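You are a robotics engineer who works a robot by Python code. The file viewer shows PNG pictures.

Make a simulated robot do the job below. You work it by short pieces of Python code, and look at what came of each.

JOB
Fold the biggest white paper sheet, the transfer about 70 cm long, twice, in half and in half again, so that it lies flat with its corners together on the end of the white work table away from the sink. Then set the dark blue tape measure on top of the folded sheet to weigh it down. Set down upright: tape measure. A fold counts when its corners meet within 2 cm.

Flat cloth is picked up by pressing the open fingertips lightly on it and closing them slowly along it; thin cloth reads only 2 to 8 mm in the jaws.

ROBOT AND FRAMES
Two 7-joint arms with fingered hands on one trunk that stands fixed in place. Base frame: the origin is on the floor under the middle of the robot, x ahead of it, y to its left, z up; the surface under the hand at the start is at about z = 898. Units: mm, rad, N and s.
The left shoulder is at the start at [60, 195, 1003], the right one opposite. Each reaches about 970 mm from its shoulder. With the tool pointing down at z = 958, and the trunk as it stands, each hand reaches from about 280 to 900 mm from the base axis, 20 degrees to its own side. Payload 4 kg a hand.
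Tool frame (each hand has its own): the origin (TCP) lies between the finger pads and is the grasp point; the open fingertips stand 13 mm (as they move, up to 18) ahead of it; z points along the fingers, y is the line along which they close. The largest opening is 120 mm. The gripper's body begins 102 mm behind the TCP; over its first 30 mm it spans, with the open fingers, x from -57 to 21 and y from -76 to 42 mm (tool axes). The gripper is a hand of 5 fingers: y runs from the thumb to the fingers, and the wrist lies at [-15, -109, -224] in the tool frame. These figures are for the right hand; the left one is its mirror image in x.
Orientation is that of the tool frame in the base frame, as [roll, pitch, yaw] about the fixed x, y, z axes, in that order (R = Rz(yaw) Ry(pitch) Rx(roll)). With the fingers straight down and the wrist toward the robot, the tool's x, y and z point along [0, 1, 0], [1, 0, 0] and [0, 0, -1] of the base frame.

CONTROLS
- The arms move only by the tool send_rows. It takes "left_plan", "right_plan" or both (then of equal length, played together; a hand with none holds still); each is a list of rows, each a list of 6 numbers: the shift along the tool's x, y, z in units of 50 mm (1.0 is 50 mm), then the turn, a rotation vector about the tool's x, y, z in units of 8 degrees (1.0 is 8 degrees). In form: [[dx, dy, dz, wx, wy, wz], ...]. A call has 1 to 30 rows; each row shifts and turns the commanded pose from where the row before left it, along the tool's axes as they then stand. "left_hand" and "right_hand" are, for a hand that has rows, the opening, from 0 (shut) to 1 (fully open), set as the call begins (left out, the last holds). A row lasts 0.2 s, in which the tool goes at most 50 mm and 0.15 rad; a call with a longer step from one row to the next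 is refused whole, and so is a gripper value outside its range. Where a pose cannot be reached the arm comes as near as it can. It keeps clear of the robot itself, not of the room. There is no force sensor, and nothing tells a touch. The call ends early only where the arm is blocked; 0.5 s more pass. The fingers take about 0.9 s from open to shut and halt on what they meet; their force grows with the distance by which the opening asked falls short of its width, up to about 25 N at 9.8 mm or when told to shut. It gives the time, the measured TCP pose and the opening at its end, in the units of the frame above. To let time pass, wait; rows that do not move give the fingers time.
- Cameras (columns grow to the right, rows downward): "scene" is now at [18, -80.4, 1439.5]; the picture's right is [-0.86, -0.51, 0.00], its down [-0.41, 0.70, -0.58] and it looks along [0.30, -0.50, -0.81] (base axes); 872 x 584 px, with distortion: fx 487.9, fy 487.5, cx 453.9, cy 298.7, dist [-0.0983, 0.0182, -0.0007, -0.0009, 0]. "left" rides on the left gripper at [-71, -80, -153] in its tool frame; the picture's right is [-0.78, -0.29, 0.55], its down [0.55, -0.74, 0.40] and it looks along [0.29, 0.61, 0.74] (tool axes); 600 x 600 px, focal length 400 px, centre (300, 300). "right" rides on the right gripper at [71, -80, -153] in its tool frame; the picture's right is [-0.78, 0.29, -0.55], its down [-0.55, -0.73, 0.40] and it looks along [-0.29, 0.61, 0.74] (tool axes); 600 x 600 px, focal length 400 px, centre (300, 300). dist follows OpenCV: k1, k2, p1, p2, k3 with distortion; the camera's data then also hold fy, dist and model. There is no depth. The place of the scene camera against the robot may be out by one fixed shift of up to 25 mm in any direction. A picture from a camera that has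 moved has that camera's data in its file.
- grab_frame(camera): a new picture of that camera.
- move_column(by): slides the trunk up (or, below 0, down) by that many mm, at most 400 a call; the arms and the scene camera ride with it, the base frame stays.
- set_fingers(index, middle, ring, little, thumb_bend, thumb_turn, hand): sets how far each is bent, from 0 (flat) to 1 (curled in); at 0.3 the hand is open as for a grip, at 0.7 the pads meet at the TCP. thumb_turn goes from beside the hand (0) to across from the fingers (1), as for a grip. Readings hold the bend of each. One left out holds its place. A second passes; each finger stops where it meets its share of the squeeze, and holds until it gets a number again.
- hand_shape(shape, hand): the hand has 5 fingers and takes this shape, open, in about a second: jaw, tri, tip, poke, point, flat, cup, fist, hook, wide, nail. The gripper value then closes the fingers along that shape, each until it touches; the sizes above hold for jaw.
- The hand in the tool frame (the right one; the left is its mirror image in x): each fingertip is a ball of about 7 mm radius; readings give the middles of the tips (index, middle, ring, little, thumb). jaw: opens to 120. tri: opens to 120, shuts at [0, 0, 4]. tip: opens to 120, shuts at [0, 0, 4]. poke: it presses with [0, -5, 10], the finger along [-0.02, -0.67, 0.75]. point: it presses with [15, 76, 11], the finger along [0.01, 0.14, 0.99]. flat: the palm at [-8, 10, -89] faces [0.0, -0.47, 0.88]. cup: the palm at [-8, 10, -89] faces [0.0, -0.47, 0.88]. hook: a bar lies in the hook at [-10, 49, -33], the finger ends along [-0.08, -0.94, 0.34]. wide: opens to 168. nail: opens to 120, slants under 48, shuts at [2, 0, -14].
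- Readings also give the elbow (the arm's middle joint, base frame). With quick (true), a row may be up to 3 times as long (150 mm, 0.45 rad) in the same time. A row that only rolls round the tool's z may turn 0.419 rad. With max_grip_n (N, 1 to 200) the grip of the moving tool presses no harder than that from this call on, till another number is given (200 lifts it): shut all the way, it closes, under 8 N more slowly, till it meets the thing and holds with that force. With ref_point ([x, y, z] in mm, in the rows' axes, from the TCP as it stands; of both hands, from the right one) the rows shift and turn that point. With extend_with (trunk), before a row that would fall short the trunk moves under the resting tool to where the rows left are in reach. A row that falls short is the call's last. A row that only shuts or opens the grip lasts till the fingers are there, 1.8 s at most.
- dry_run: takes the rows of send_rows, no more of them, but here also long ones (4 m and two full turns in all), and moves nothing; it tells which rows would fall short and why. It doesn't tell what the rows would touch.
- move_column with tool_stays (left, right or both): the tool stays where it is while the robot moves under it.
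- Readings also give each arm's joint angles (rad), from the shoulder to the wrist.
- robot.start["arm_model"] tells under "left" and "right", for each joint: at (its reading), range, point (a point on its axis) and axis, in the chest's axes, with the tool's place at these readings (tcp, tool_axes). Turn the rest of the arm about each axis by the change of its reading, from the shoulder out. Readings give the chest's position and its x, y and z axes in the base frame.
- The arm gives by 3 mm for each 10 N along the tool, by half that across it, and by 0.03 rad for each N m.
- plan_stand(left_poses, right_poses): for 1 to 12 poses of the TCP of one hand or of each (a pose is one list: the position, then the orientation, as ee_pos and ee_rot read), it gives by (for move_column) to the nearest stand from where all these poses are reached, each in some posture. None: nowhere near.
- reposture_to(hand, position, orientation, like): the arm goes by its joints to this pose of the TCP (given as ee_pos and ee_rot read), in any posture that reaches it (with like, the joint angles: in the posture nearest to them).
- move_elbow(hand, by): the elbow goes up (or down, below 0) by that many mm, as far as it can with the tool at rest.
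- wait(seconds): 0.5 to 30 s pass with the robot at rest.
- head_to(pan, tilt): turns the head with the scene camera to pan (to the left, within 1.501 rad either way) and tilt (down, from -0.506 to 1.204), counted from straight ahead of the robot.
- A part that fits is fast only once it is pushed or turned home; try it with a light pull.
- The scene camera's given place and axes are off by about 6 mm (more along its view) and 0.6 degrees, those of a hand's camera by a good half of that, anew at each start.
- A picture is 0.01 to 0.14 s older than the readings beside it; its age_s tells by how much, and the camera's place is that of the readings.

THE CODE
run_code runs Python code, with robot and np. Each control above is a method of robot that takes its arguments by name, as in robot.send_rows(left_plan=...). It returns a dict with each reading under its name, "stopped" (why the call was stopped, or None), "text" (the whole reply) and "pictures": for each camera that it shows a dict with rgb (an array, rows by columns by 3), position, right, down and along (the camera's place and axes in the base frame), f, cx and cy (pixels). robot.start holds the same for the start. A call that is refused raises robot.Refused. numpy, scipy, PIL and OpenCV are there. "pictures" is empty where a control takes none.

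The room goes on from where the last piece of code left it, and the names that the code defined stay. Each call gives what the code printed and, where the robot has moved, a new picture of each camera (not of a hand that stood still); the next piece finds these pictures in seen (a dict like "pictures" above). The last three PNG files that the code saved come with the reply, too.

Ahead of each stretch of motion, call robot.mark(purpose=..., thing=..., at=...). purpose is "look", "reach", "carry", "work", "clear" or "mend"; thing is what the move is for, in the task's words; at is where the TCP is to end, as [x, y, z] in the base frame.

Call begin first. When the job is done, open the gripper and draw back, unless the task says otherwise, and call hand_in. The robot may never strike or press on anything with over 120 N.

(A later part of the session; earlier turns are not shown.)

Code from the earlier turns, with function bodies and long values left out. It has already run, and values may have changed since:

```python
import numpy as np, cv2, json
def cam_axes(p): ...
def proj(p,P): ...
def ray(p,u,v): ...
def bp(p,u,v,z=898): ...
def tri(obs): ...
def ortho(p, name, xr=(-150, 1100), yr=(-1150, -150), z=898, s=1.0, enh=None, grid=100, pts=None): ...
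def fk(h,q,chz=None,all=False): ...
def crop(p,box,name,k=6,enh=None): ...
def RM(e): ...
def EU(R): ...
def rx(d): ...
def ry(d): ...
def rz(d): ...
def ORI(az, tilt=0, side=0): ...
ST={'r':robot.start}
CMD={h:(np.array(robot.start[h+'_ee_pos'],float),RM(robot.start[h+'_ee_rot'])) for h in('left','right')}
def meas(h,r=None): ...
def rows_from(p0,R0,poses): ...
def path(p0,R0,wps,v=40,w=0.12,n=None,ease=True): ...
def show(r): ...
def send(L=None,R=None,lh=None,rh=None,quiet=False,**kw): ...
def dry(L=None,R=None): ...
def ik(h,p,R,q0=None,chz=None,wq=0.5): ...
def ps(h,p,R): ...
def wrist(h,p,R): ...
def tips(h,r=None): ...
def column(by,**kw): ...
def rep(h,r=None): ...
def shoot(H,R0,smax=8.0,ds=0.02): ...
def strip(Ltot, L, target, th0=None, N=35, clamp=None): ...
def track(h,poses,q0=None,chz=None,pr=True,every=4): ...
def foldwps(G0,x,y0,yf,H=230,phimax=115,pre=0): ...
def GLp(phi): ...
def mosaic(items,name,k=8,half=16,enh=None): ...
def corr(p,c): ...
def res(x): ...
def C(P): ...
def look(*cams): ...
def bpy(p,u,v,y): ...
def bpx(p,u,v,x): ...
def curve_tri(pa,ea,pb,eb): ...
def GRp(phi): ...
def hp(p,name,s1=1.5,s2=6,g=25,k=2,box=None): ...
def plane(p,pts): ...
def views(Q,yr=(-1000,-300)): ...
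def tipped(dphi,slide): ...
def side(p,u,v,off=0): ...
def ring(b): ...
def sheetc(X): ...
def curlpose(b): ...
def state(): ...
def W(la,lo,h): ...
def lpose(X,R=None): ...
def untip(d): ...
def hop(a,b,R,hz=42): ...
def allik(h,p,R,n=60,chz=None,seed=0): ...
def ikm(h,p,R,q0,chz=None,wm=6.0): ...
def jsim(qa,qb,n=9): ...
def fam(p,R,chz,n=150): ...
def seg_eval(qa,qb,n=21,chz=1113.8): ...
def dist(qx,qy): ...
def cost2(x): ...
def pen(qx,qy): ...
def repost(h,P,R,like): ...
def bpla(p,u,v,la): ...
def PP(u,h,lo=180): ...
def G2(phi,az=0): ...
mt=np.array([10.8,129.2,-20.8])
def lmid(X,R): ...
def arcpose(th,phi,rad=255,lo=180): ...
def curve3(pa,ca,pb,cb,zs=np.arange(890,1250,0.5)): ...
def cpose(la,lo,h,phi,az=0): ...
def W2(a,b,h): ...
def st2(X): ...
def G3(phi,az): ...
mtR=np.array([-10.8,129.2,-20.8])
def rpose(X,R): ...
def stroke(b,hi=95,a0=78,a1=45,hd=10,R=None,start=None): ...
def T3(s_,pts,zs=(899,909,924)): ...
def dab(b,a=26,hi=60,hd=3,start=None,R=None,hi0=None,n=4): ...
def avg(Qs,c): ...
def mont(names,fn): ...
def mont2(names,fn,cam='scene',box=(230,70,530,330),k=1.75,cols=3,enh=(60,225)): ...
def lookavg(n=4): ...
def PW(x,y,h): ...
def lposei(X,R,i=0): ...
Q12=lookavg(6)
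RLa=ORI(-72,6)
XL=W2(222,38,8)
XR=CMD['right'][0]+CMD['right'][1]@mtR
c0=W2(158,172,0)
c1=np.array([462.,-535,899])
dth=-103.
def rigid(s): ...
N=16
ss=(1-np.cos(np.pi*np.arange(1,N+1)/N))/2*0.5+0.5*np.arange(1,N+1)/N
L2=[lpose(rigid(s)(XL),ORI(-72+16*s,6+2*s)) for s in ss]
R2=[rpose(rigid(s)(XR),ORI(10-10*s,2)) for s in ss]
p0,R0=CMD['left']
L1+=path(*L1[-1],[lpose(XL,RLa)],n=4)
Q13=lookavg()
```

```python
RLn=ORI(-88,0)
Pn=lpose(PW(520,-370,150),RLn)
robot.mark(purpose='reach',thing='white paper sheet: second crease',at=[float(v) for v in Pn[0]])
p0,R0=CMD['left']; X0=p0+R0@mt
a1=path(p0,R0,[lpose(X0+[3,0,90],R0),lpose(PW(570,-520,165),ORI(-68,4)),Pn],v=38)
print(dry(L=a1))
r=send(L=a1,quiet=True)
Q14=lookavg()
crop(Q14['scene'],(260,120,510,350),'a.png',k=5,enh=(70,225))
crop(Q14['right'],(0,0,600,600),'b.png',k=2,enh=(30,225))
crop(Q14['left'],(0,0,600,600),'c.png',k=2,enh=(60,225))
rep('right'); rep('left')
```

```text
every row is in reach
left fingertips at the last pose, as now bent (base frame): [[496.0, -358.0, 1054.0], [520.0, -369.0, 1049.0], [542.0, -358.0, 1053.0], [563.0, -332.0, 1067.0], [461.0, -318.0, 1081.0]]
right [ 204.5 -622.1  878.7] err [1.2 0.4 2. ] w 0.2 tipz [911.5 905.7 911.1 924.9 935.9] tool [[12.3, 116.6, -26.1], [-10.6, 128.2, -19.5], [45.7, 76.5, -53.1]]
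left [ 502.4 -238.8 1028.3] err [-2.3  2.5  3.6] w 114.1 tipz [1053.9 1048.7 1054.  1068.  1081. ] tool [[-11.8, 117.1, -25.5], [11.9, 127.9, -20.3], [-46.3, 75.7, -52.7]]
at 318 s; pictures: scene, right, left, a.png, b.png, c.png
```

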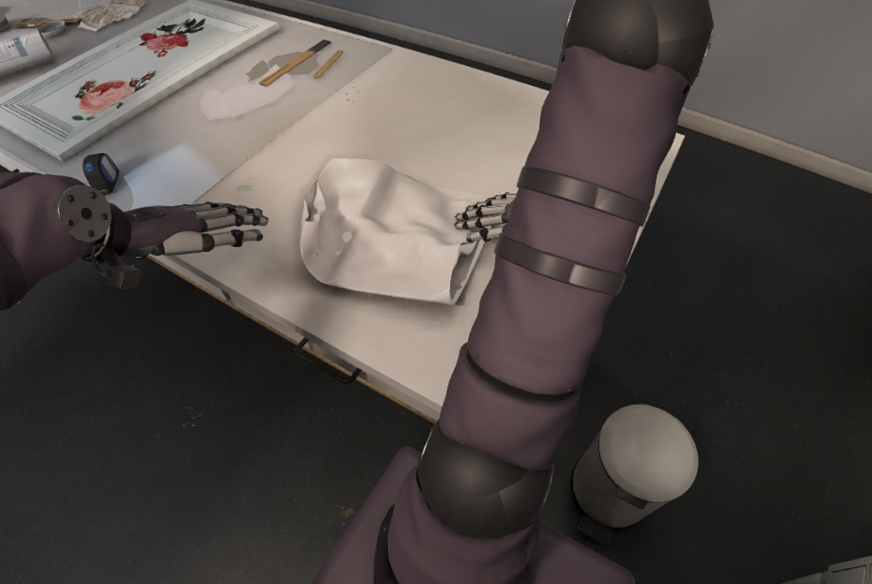

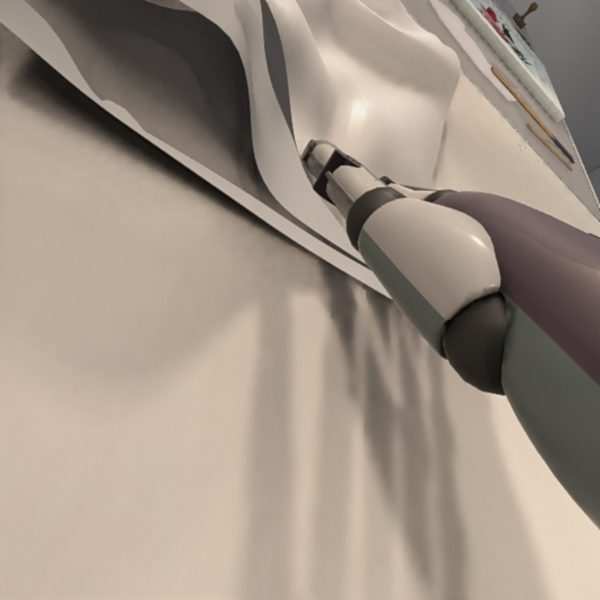

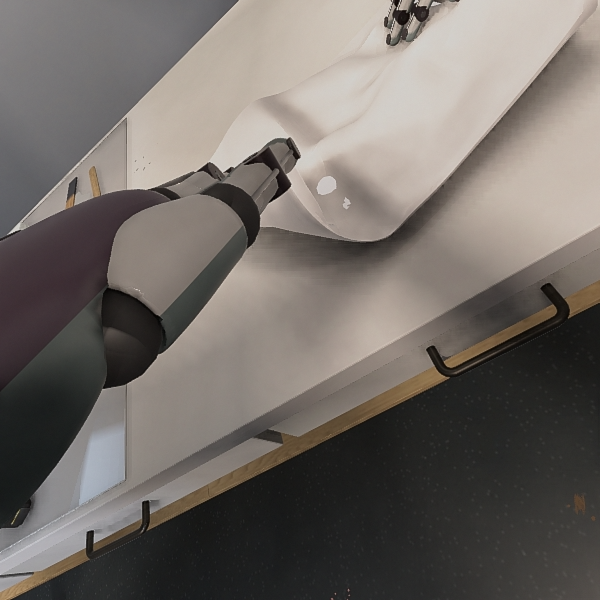

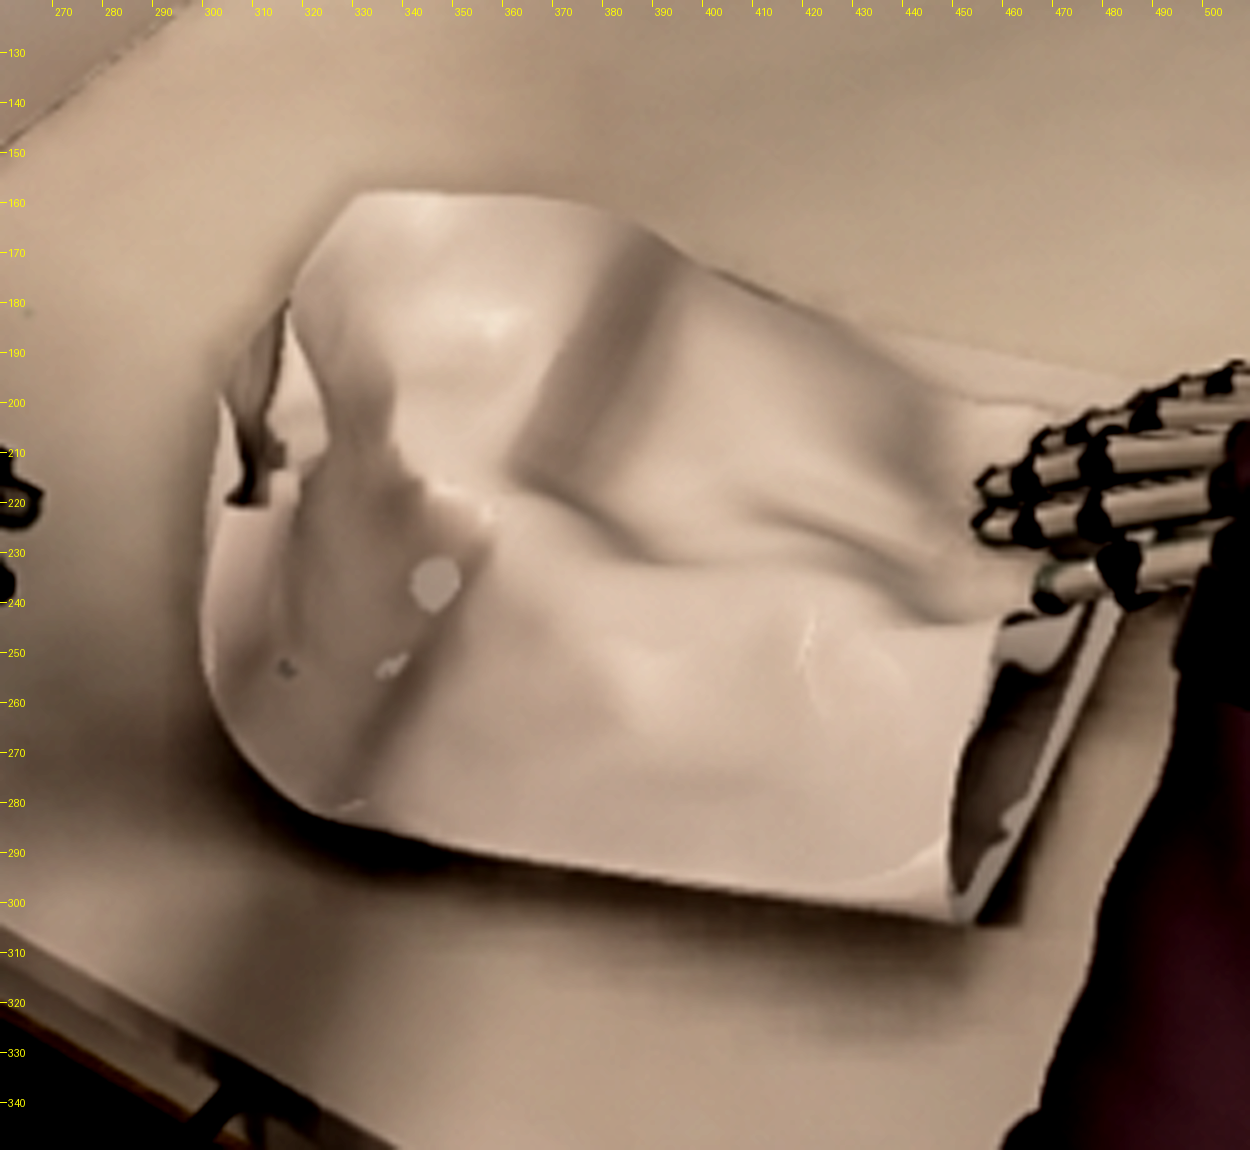

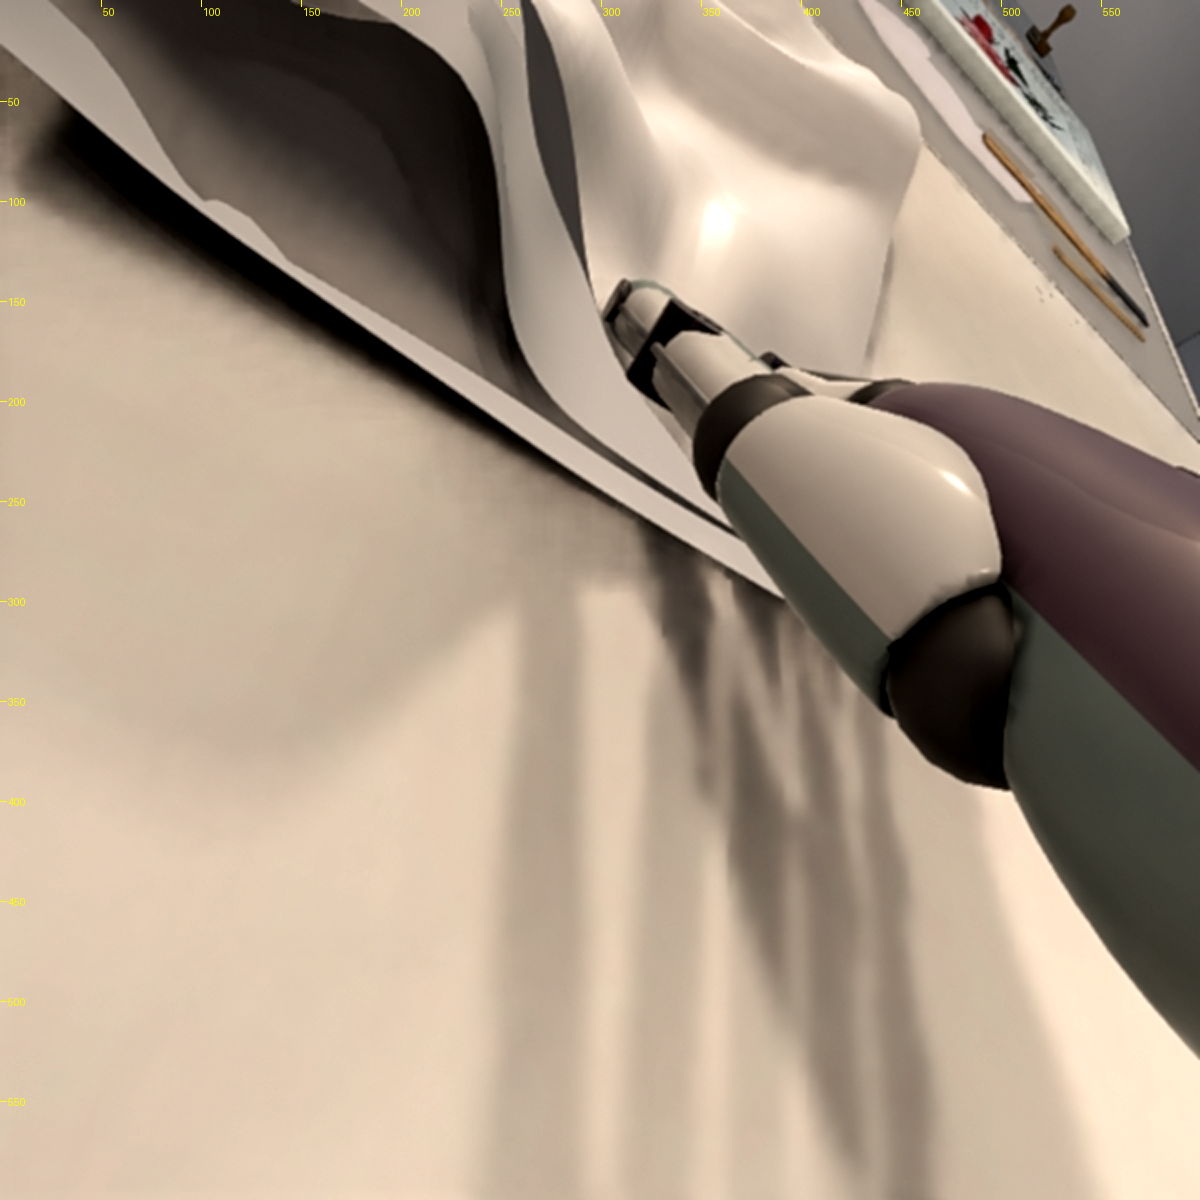

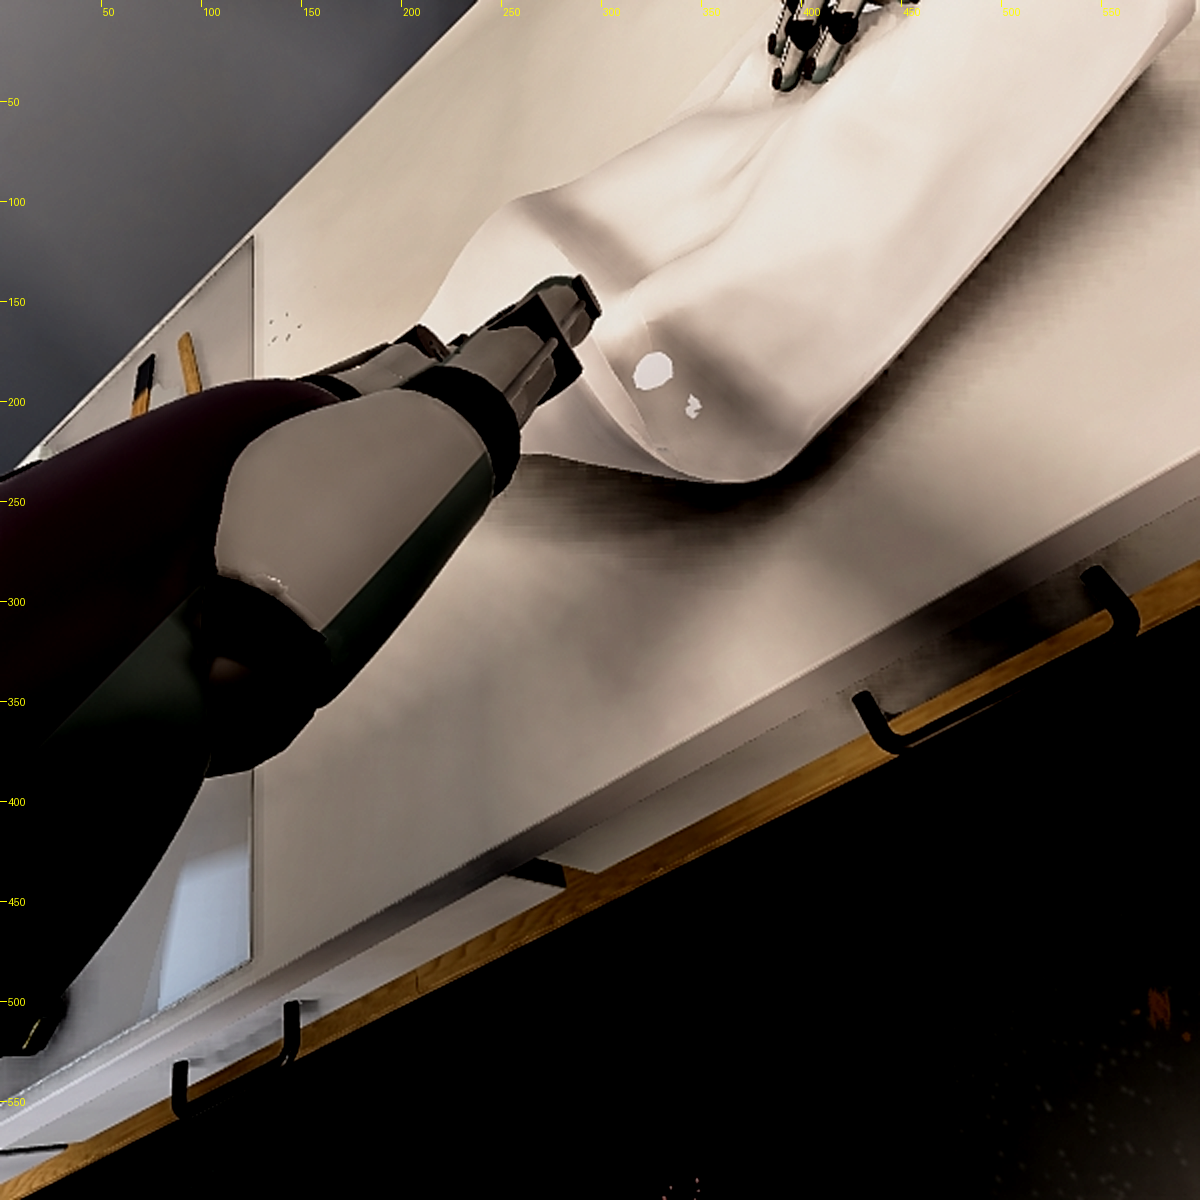

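```python
Q14=lookavg(6)
crop(Q14['scene'],(285,150,375,295),'a.png',k=9,enh=(70,215))
crop(Q14['left'],(190,80,430,270),'b.png',k=5,enh=(70,225))
crop(Q13['left'],(0,280,260,600),'c.png',k=4,enh=(20,160))
ca=[(450,303),(420,299),(390,295),(360,291),(335,286),(320,281),(308,270),(301,257),(299,243),(301,225)]
cb=[(590,15),(540,70),(480,140),(440,187),(400,226),(380,238),(360,241),(330,237),(300,231),(262,226)]
for (X,e) in curve3(Q14['scene'],ca,Q14['left'],cb): print((W(*X)-[0,0,899]).round(),e)
```

```text
[ 248. -456.   12.] 0.1
[ 287. -430.   26.] 0.2
[ 335. -417.   19.] 0.1
[ 384. -402.   14.] 0.0
[ 423. -388.   17.] 0.1
[ 447. -381.   22.] 0.2
[ 470. -382.   35.] 0.1
[ 486. -390.   50.] 0.2
[ 505. -408.   56.] 0.2
[ 534. -445.   50.] 0.3
at 318 s; pictures: a.png, b.png, c.png
```

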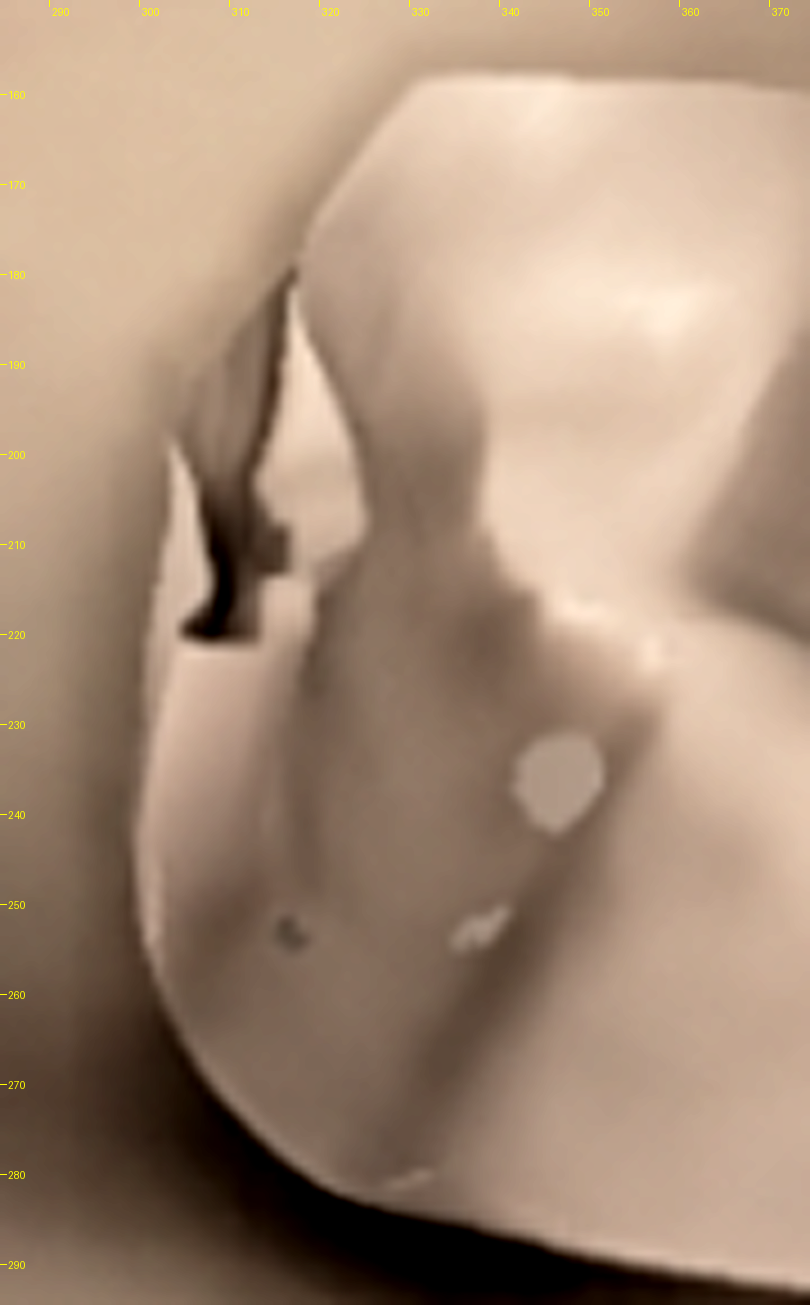

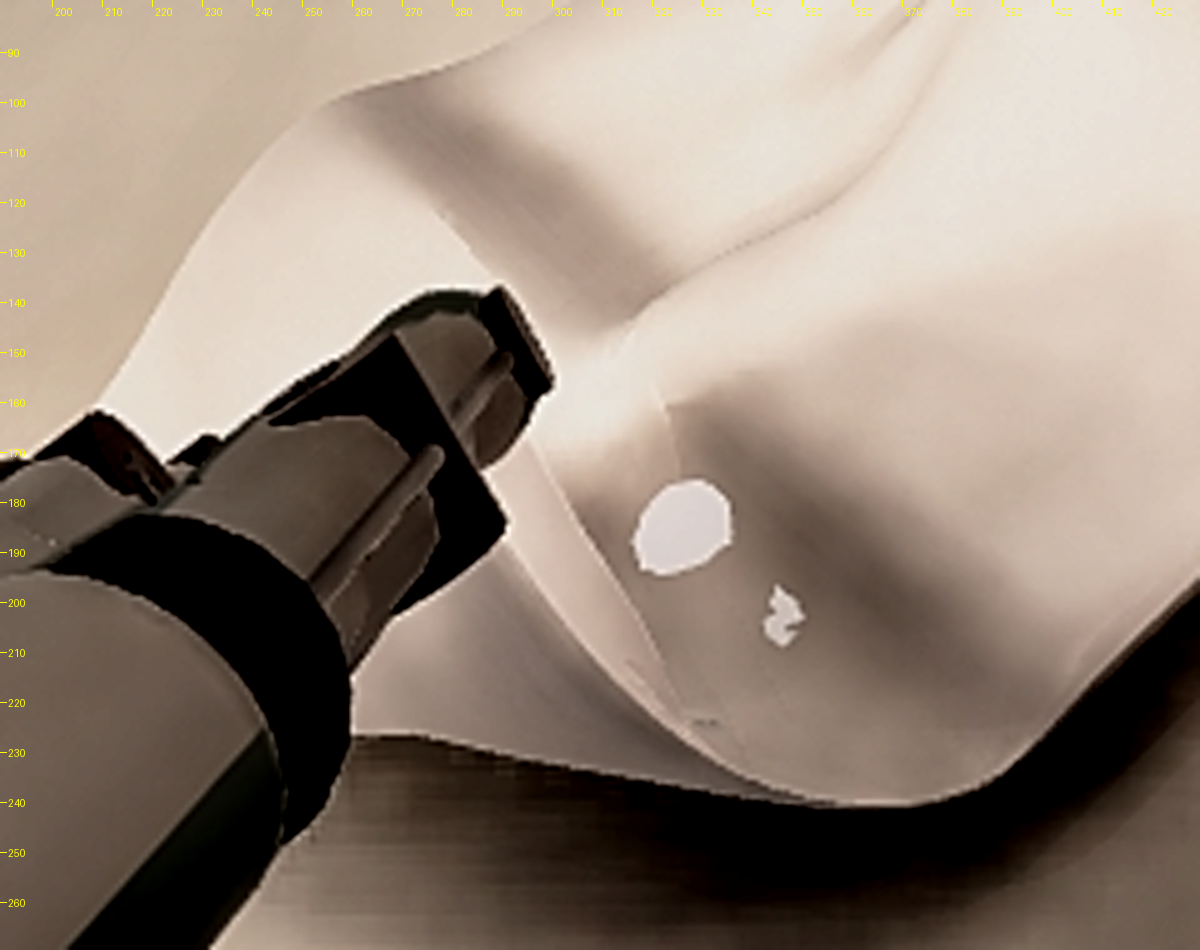

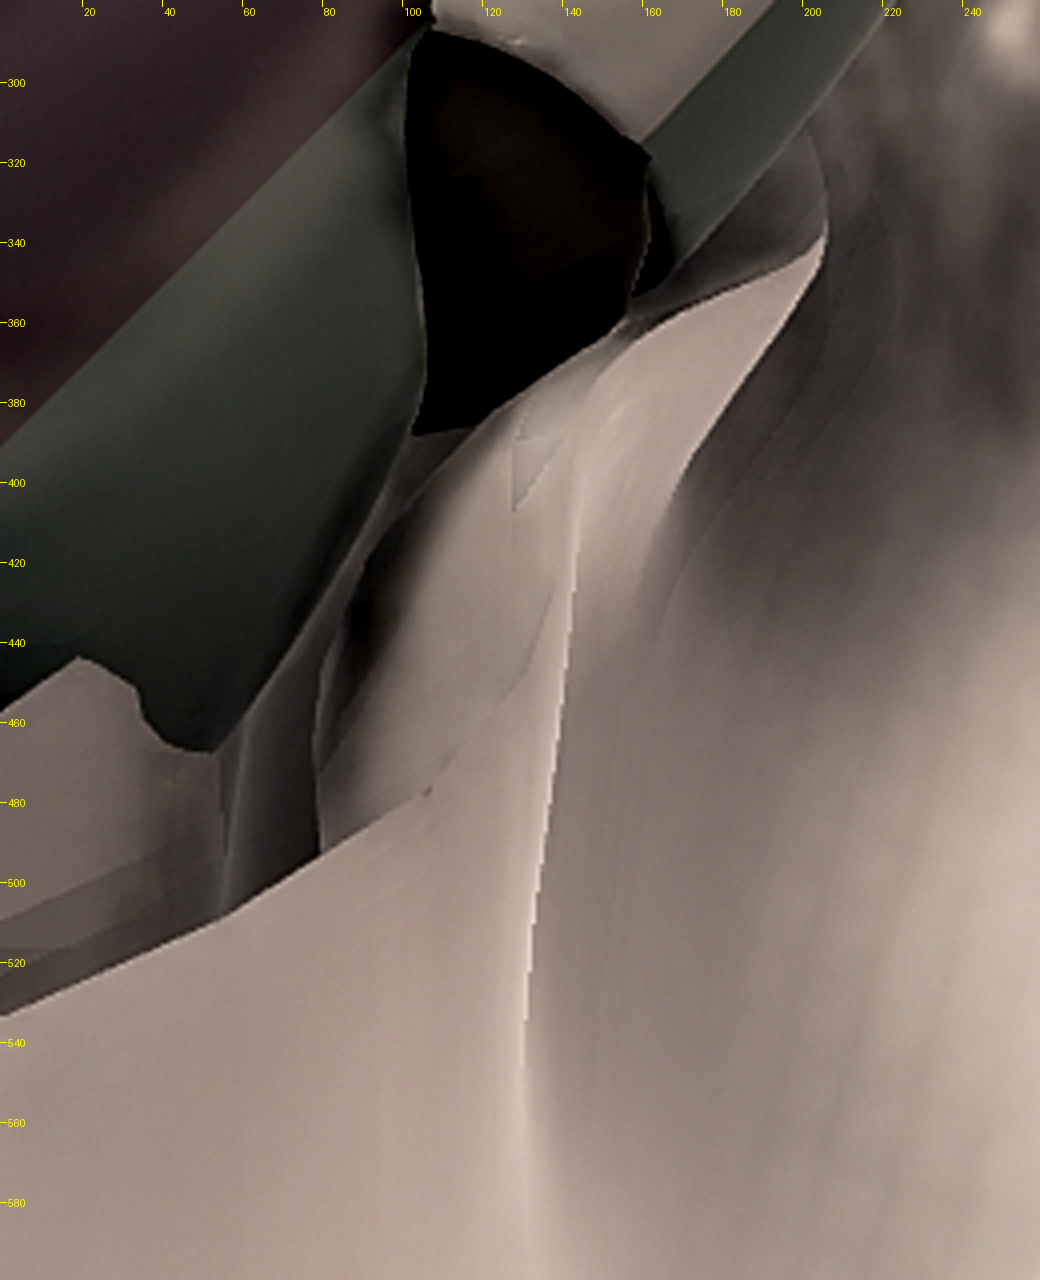

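```python
Pn=lpose(PW(600,-440,195),ORI(-80,-3))
robot.mark(purpose='mend',thing='white paper sheet: curled-up corner of the creases',at=[float(v) for v in Pn[0]])
p0,R0=CMD['left']
a1=path(p0,R0,[Pn],v=38)
r=send(L=a1,quiet=True)
Q15=lookavg()
crop(Q15['left'],(200,40,600,440),'c.png',k=3,enh=(60,225))
rep('left')
```

```text
left [ 564.4 -313.4 1079.7] err [-2.4  0.3  3.2] w 114.1 tipz [1098.6 1092.7 1098.5 1113.8 1128.1] tool [[-11.8, 117.1, -25.5], [11.9, 127.9, -20.3], [-46.3, 75.7, -52.7]]
at 321 s; pictures: scene, left, c.png
```

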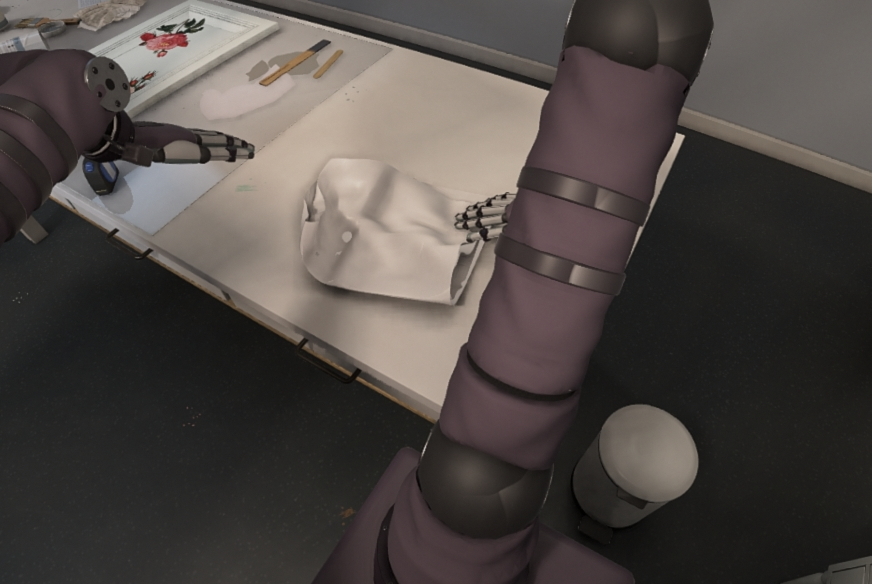

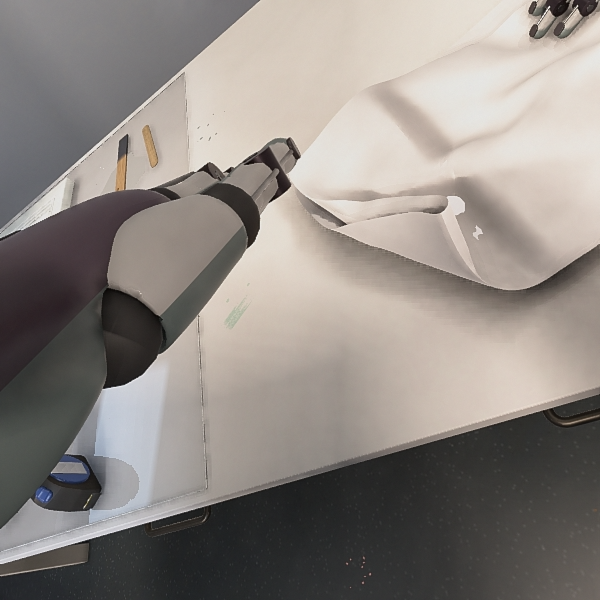

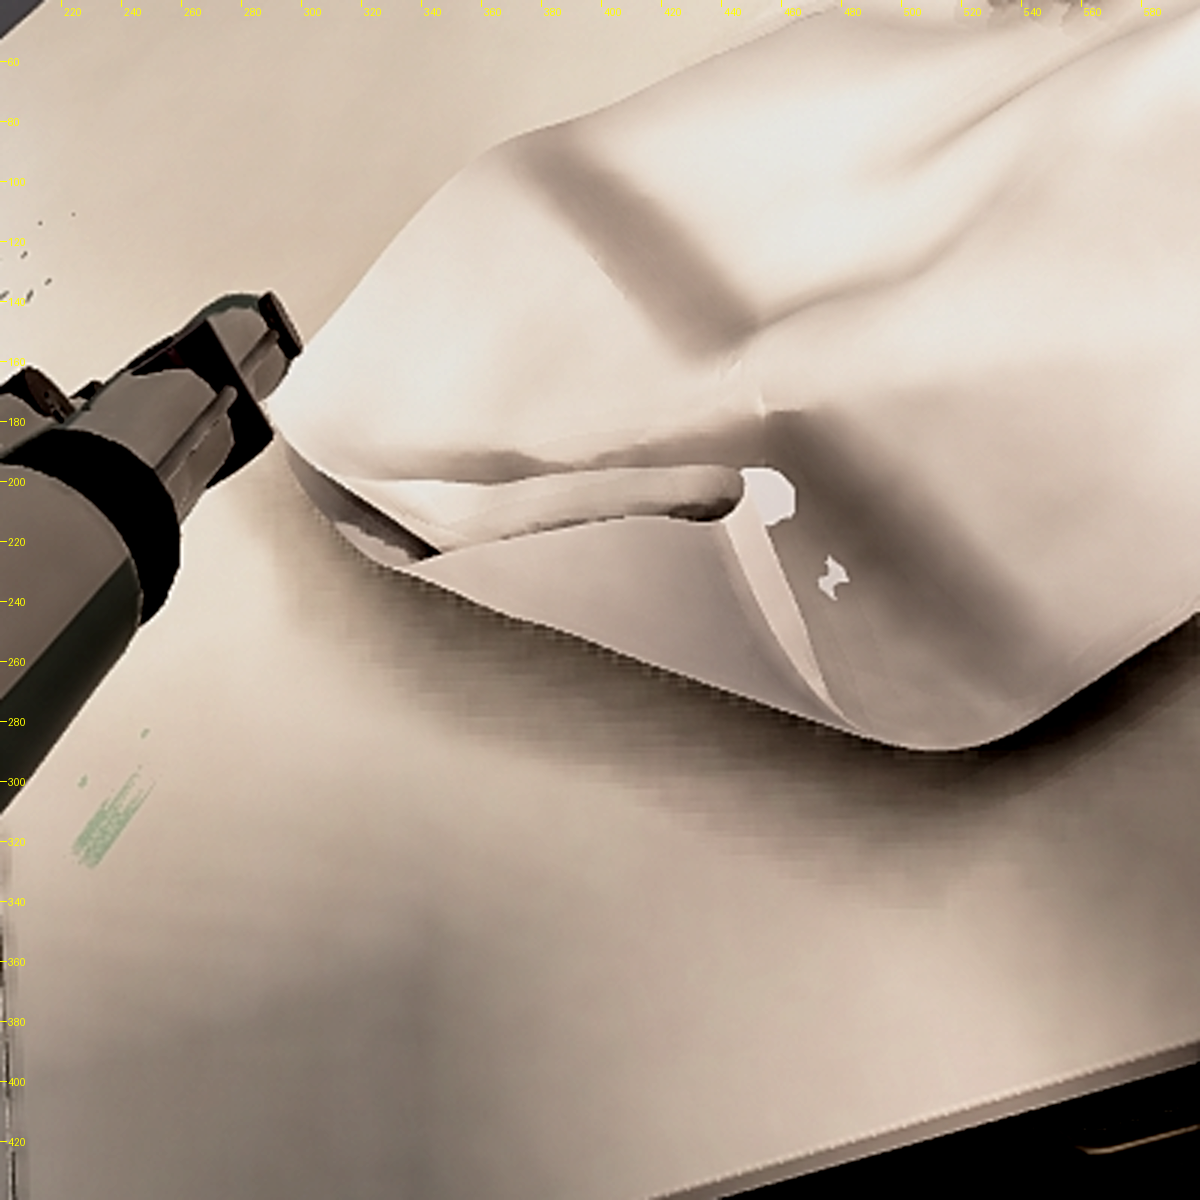

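```python
S=Q15['scene']; Lc=Q15['left']
for nm,a,b in [('K out',(305,221),(440,213)),('K in',(313,221),(449,207)),('spot',(346.5,236),(456,205)),('spot2',(338,252.5),(477,233)),('B',(331,158),(293,180)),('node',(361,214),(440,157)),('node2',(357,226),(462,176)),('bot edge',(303.5,198),(390,215))]:
    X=tri([(S,*a),(Lc,*b)]); print(nm,(X[0]-[0,0,899]).round(),np.round(X[1],1).tolist())
ca=[(345,158),(370,160),(385,164),(400,173),(420,181),(440,192),(452,200)]
cb=[(293,175),(310,142),(335,112),(365,88),(400,77),(440,57),(475,42),(500,25)]
for (X,e) in curve3(S,ca,Lc,cb): print((W(*X)-[0,0,899]).round(),e)
print()
ca=[(450,303),(420,299),(390,295),(360,291),(335,286),(320,281),(308,270),(301,257),(302,240)]
cb=[(600,243),(570,262),(540,283),(515,289),(490,284),(475,272),(460,248),(448,228),(440,213)]
for (X,e) in curve3(S,ca,Lc,cb): print((W(*X)-[0,0,899]).round(),e)
X=tri([(S,452,304),(Q14['left'],597,12)]); print('F',(X[0]-[0,0,899]).round(),X[1])
```

```text
K out [ 484. -419.  108.] [[0.1, -0.2], [0.2, 0.4]]
K in [ 477. -427.  102.] [[-0.4, 1.0], [-1.2, -2.1]]
spot [ 470. -481.   23.] [[-0.1, 0.3], [-0.4, -0.6]]
spot2 [ 465. -449.   15.] [[0.0, -0.1], [0.0, 0.1]]
B [ 616. -623.   30.] [[-0.0, 2.6], [-3.1, -2.9]]
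node [ 464. -520.   44.] [[-0.1, 0.4], [-0.5, -0.7]]
node2 [ 456. -495.   39.] [[-0.4, 1.3], [-1.4, -2.2]]
bot edge [ 516. -448.  107.] [[-1.5, 4.6], [-5.5, -9.0]]
[ 583. -629.   44.] 0.1
[ 513. -620.   73.] 0.0
[ 491. -635.   62.] 0.0
[ 465. -643.   46.] 0.2
[ 433. -661.   28.] 0.2
[ 392. -665.   16.] 0.2
[ 358. -651.   23.] 1.4

[ 256. -469.   -9.] 217.6
[ 302. -451.   -9.] 138.8
[ 349. -433.   -9.] 63.9
[ 391. -409.    1.] 7.5
[ 426. -390.   12.] 0.2
[ 445. -379.   26.] 1.5
[ 464. -379.   42.] 0.2
[ 477. -384.   62.] 0.2
[ 482. -400.   83.] 0.3
F [ 237. -443.   30.] [array([-0.1,  1.1]), array([-2. , -1.2])]
at 321 s; pictures: none, as the robot has not moved
```

```python
nn=np.array([0.815,0.58]); tt=np.array([0.58,-0.815])
def NT(n_,t_,h): return PW(*(n_*nn+t_*tt),h)
Ru=ORI(-108,-16); Rv_=ORI(-105,0)
wp=[lpose(NT(100,650,175),ORI(-100,-12)),lpose(NT(84,645,120),Ru),lpose(NT(92,643,66),Ru)]
p0,R0=CMD['left']
a1=path(p0,R0,wp,v=36)
a2=path(*a1[-1],[lpose(NT(150,641,60),Ru),lpose(NT(190,640,48),ORI(-107,-10)),lpose(NT(213,640,27),ORI(-106,-4)),lpose(NT(220,640,8),Rv_)],v=20)
robot.mark(purpose='mend',thing='white paper sheet: roll the curled corner back down',at=[float(v) for v in a2[-1][0]])
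print(len(a1),len(a2),dry(L=a1+a2))
r=send(L=a1+a2,quiet=True)
Q16=lookavg()
crop(Q16['scene'],(250,120,500,350),'a.png',k=5,enh=(70,225))
crop(Q16['right'],(0,0,600,600),'b.png',k=2,enh=(30,225))
rep('left'); rep('right')
```

```text
8 10 every row is in reach
left fingertips at the last pose, as now bent (base frame): [[531.0, -376.0, 911.0], [550.0, -392.0, 905.0], [574.0, -389.0, 910.0], [603.0, -371.0, 925.0], [509.0, -327.0, 938.0]]
left [ 571.8 -266.6  887.1] err [-1.7 -0.2  4.4] w 114.1 tipz [916.3 912.1 912.2 928.2 940.9] tool [[-12.0, 117.8, -27.4], [10.4, 131.9, -22.9], [-46.3, 75.7, -52.7]]
right [ 205.9 -622.   879. ] err [2.6 0.5 2.3] w 0.2 tipz [907.8 905.3 911.1 924.9 936.2] tool [[12.2, 114.7, -22.4], [-10.6, 128.5, -19.0], [45.7, 76.5, -53.1]]
at 325 s; pictures: scene, right, left, a.png, b.png
```

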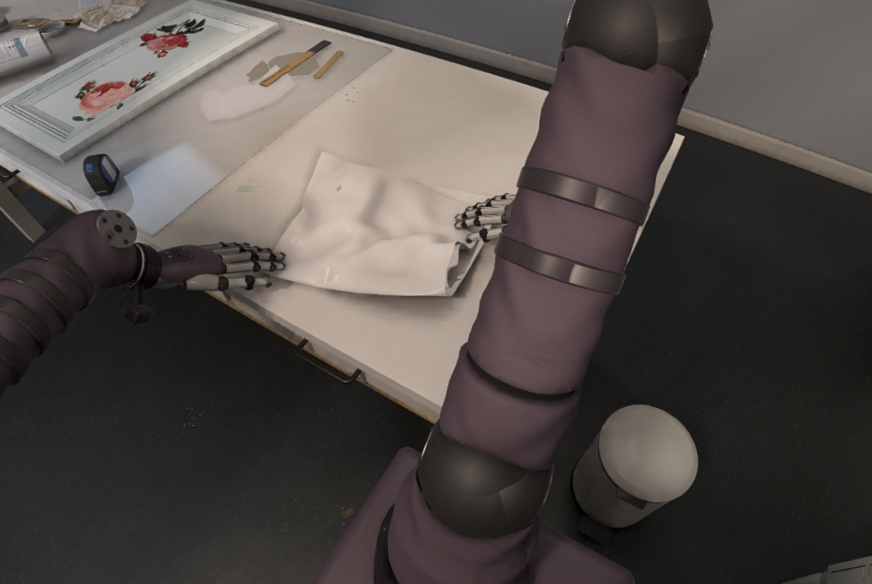

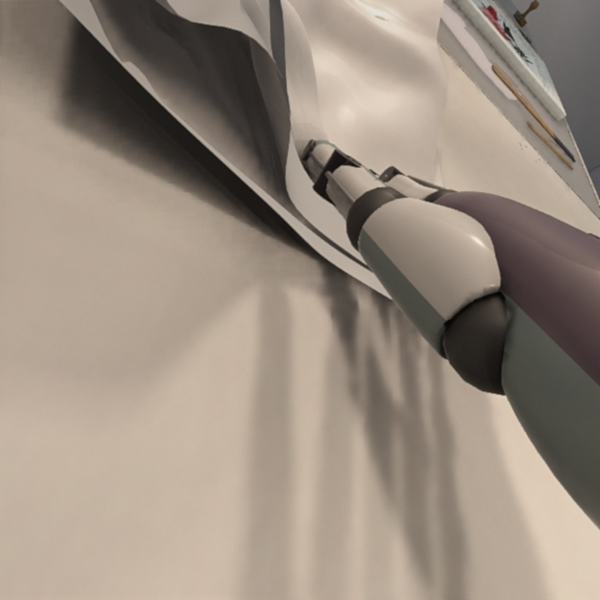

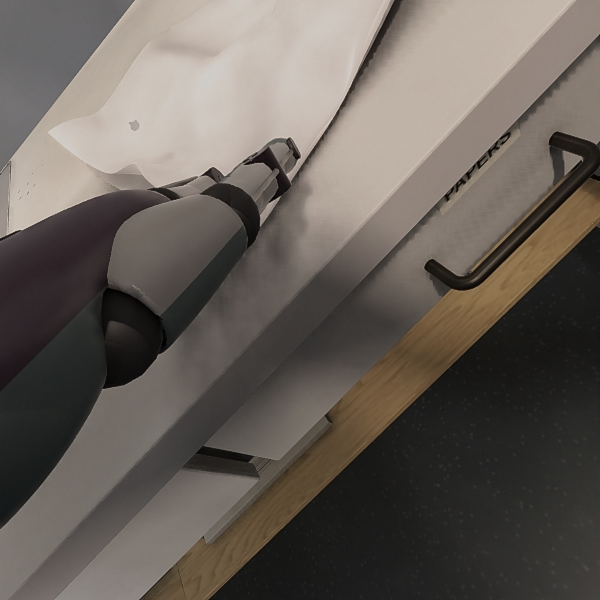

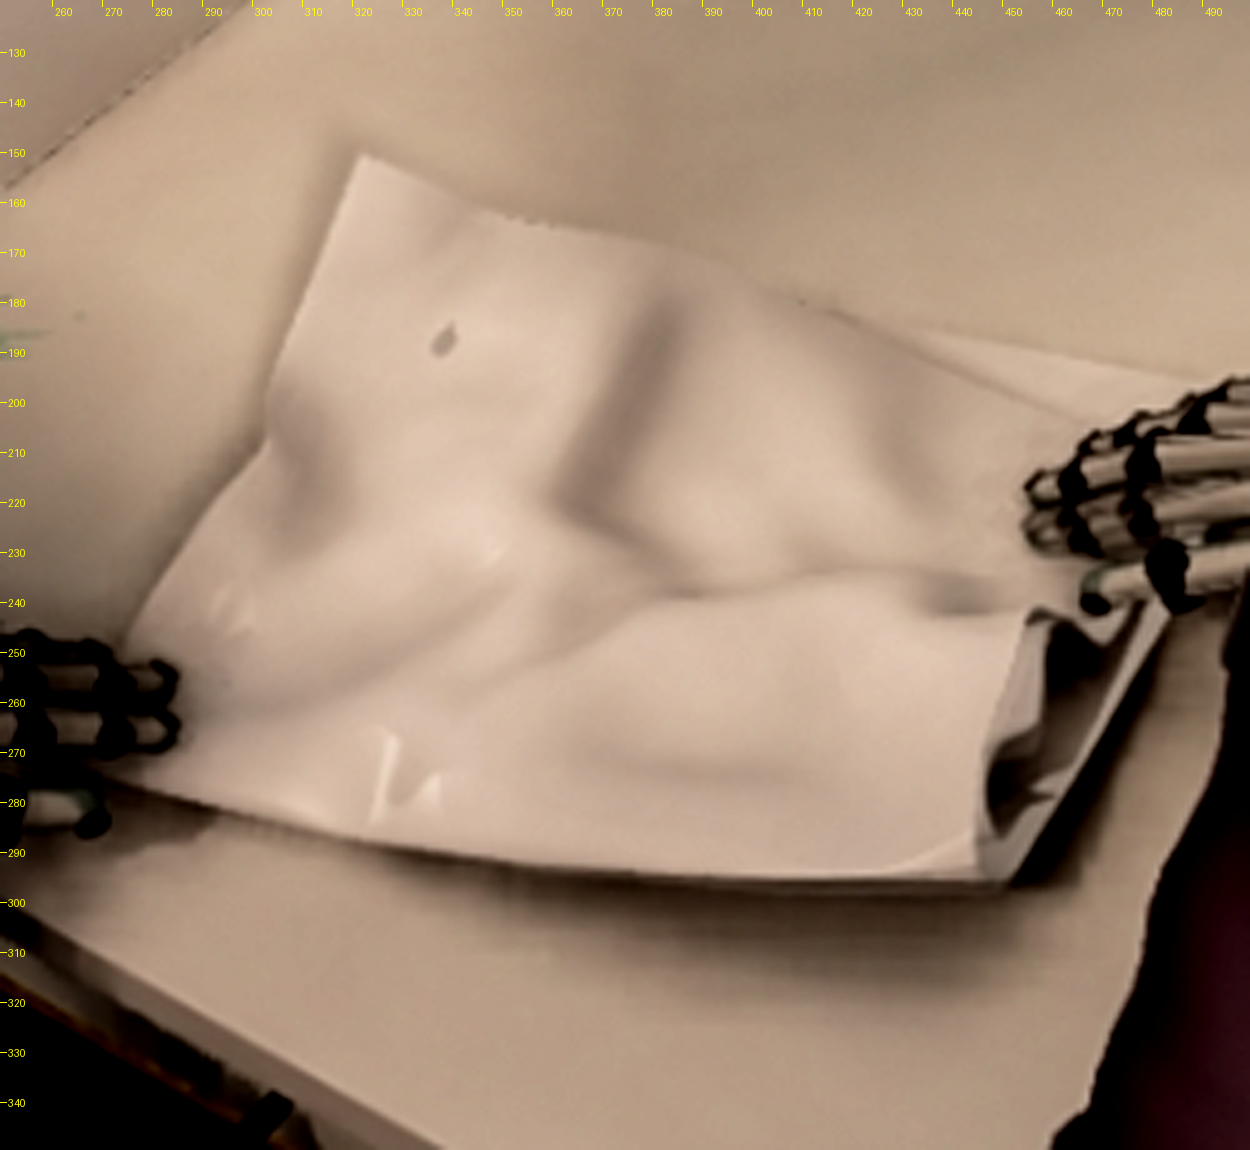

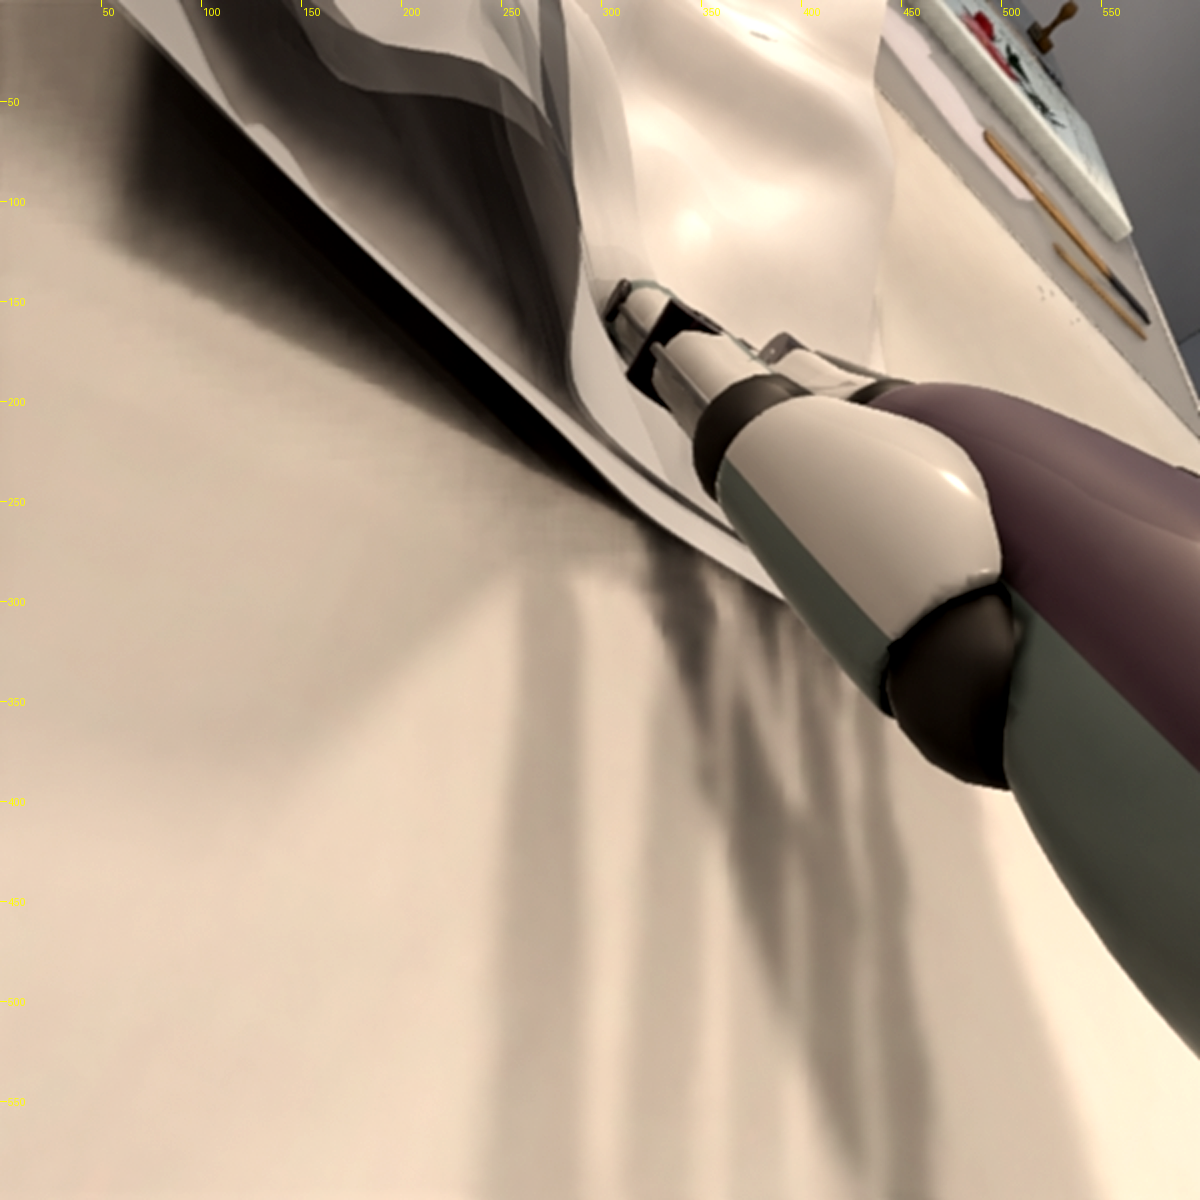

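```python
def campose(h,P,R):
    s=1 if h=='right' else -1
    pos=P+R@np.array([71*s,-80,-153]); 
    rt=np.array([-0.78,0.29*s,-0.55*s]); dn=np.array([-0.55*s,-0.73,0.40]); al=np.array([-0.29*s,0.61,0.74])
    return pos,R@rt,R@dn,R@al
def cproj(h,P,R,Xs):
    pos,rt,dn,al=campose(h,P,R); d=np.array(Xs)-pos
    return np.stack([300+400*(d@rt)/(d@al),300+400*(d@dn)/(d@al)],1).round()
Xs=[PW(245,-445,20),PW(270,-540,60),PW(310,-690,0),PW(320,-670,70)]
for tip,az,t in [((215,-690,95),10,15),((200,-700,100),20,15),((215,-700,130),10,20),((200,-690,80),5,12),((190,-700,110),12,22)]:
    P,R=rpose(PW(*tip),ORI(az,t)); print(tip,az,t,campose('right',P,R)[0].round(),cproj('right',P,R,Xs).tolist(), ik('right',P,R,np.array(ST['r']['right_joint angles']),1111))
```

```text
(215, -690, 95) 10 15 [ -32. -650. 1068.] [[59.0, 35.0], [209.0, 82.0], [321.0, 250.0], [358.0, 178.0]] (array([ 1.68227345,  0.43856669, -0.06478118,  1.37876838,  0.92632857,
        1.47249957, -2.25476433]), np.float64(0.0020185736555574808))
(200, -700, 100) 20 15 [ -50. -704. 1073.] [[113.0, 45.0], [234.0, 89.0], [328.0, 254.0], [366.0, 186.0]] (array([ 1.69863592,  0.57474627, -0.01789005,  1.10094186,  0.82632263,
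        1.64787073, -2.23335221]), np.float64(0.003342429905413628))
(215, -700, 130) 10 20 [ -37. -661. 1082.] [[24.0, 79.0], [170.0, 121.0], [285.0, 277.0], [317.0, 209.0]] (array([ 1.7233184 ,  0.45622356, -0.04081512,  1.30489266,  0.9798223 ,
        1.57209245, -2.22249632]), np.float64(0.0023210449048351924))
(200, -690, 80) 5 12 [ -38. -629. 1065.] [[58.0, 4.0], [218.0, 51.0], [331.0, 221.0], [369.0, 147.0]] (array([ 1.68194865,  0.39357071, -0.10184821,  1.4750875 ,  0.93942126,
        1.38621977, -2.26355782]), np.float64(0.00167126270285734))
(190, -700, 110) 12 22 [ -65. -671. 1053.] [[65.0, 64.0], [200.0, 105.0], [303.0, 262.0], [335.0, 194.0]] (array([ 1.78395075,  0.55190116, -0.01130456,  1.22420675,  0.96916114,
        1.63352696, -2.27090273]), np.float64(0.002702699661344937))
at 325 s; pictures: none, as the robot has not moved
```

```python
Pw=rpose(PW(225,-715,150),ORI(8,20))
robot.mark(purpose='clear',thing='white paper sheet: let the flap settle',at=[float(v) for v in Pw[0]])
p0,R0=CMD['right']; X0=p0+R0@mtR
a1=path(p0,R0,[rpose(X0+[-3,-6,75],R0),Pw],v=32)
print(dry(R=a1))
r=send(R=a1,quiet=True)
Q17=lookavg()
crop(Q17['scene'],(270,110,520,340),'a.png',k=5,enh=(70,225))
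crop(Q17['right'],(0,0,400,360),'b.png',k=3,enh=(30,225))
rep('left'); rep('right')
```

```text
every row is in reach
right fingertips at the last pose, as now bent (base frame): [[208.0, -695.0, 1055.0], [224.0, -716.0, 1049.0], [217.0, -740.0, 1050.0], [192.0, -766.0, 1056.0], [157.0, -668.0, 1062.0]]
left [ 572.6 -265.9  886.5] err [-0.9  0.5  3.8] w 0.1 tipz [914.4 908.3 912.2 927.5 940.3] tool [[-12.5, 117.1, -26.2], [10.9, 129.3, -19.9], [-46.3, 75.7, -52.7]]
right [ 112.  -722.7  985. ] err [ 1.7 -2.5 -0.3] w 0.2 tipz [1049.6 1046.7 1049.3 1055.1 1061.1] tool [[11.0, 116.9, -26.2], [-10.6, 128.5, -19.0], [45.7, 76.5, -53.1]]
at 330 s; pictures: scene, right, left, a.png, b.png
```

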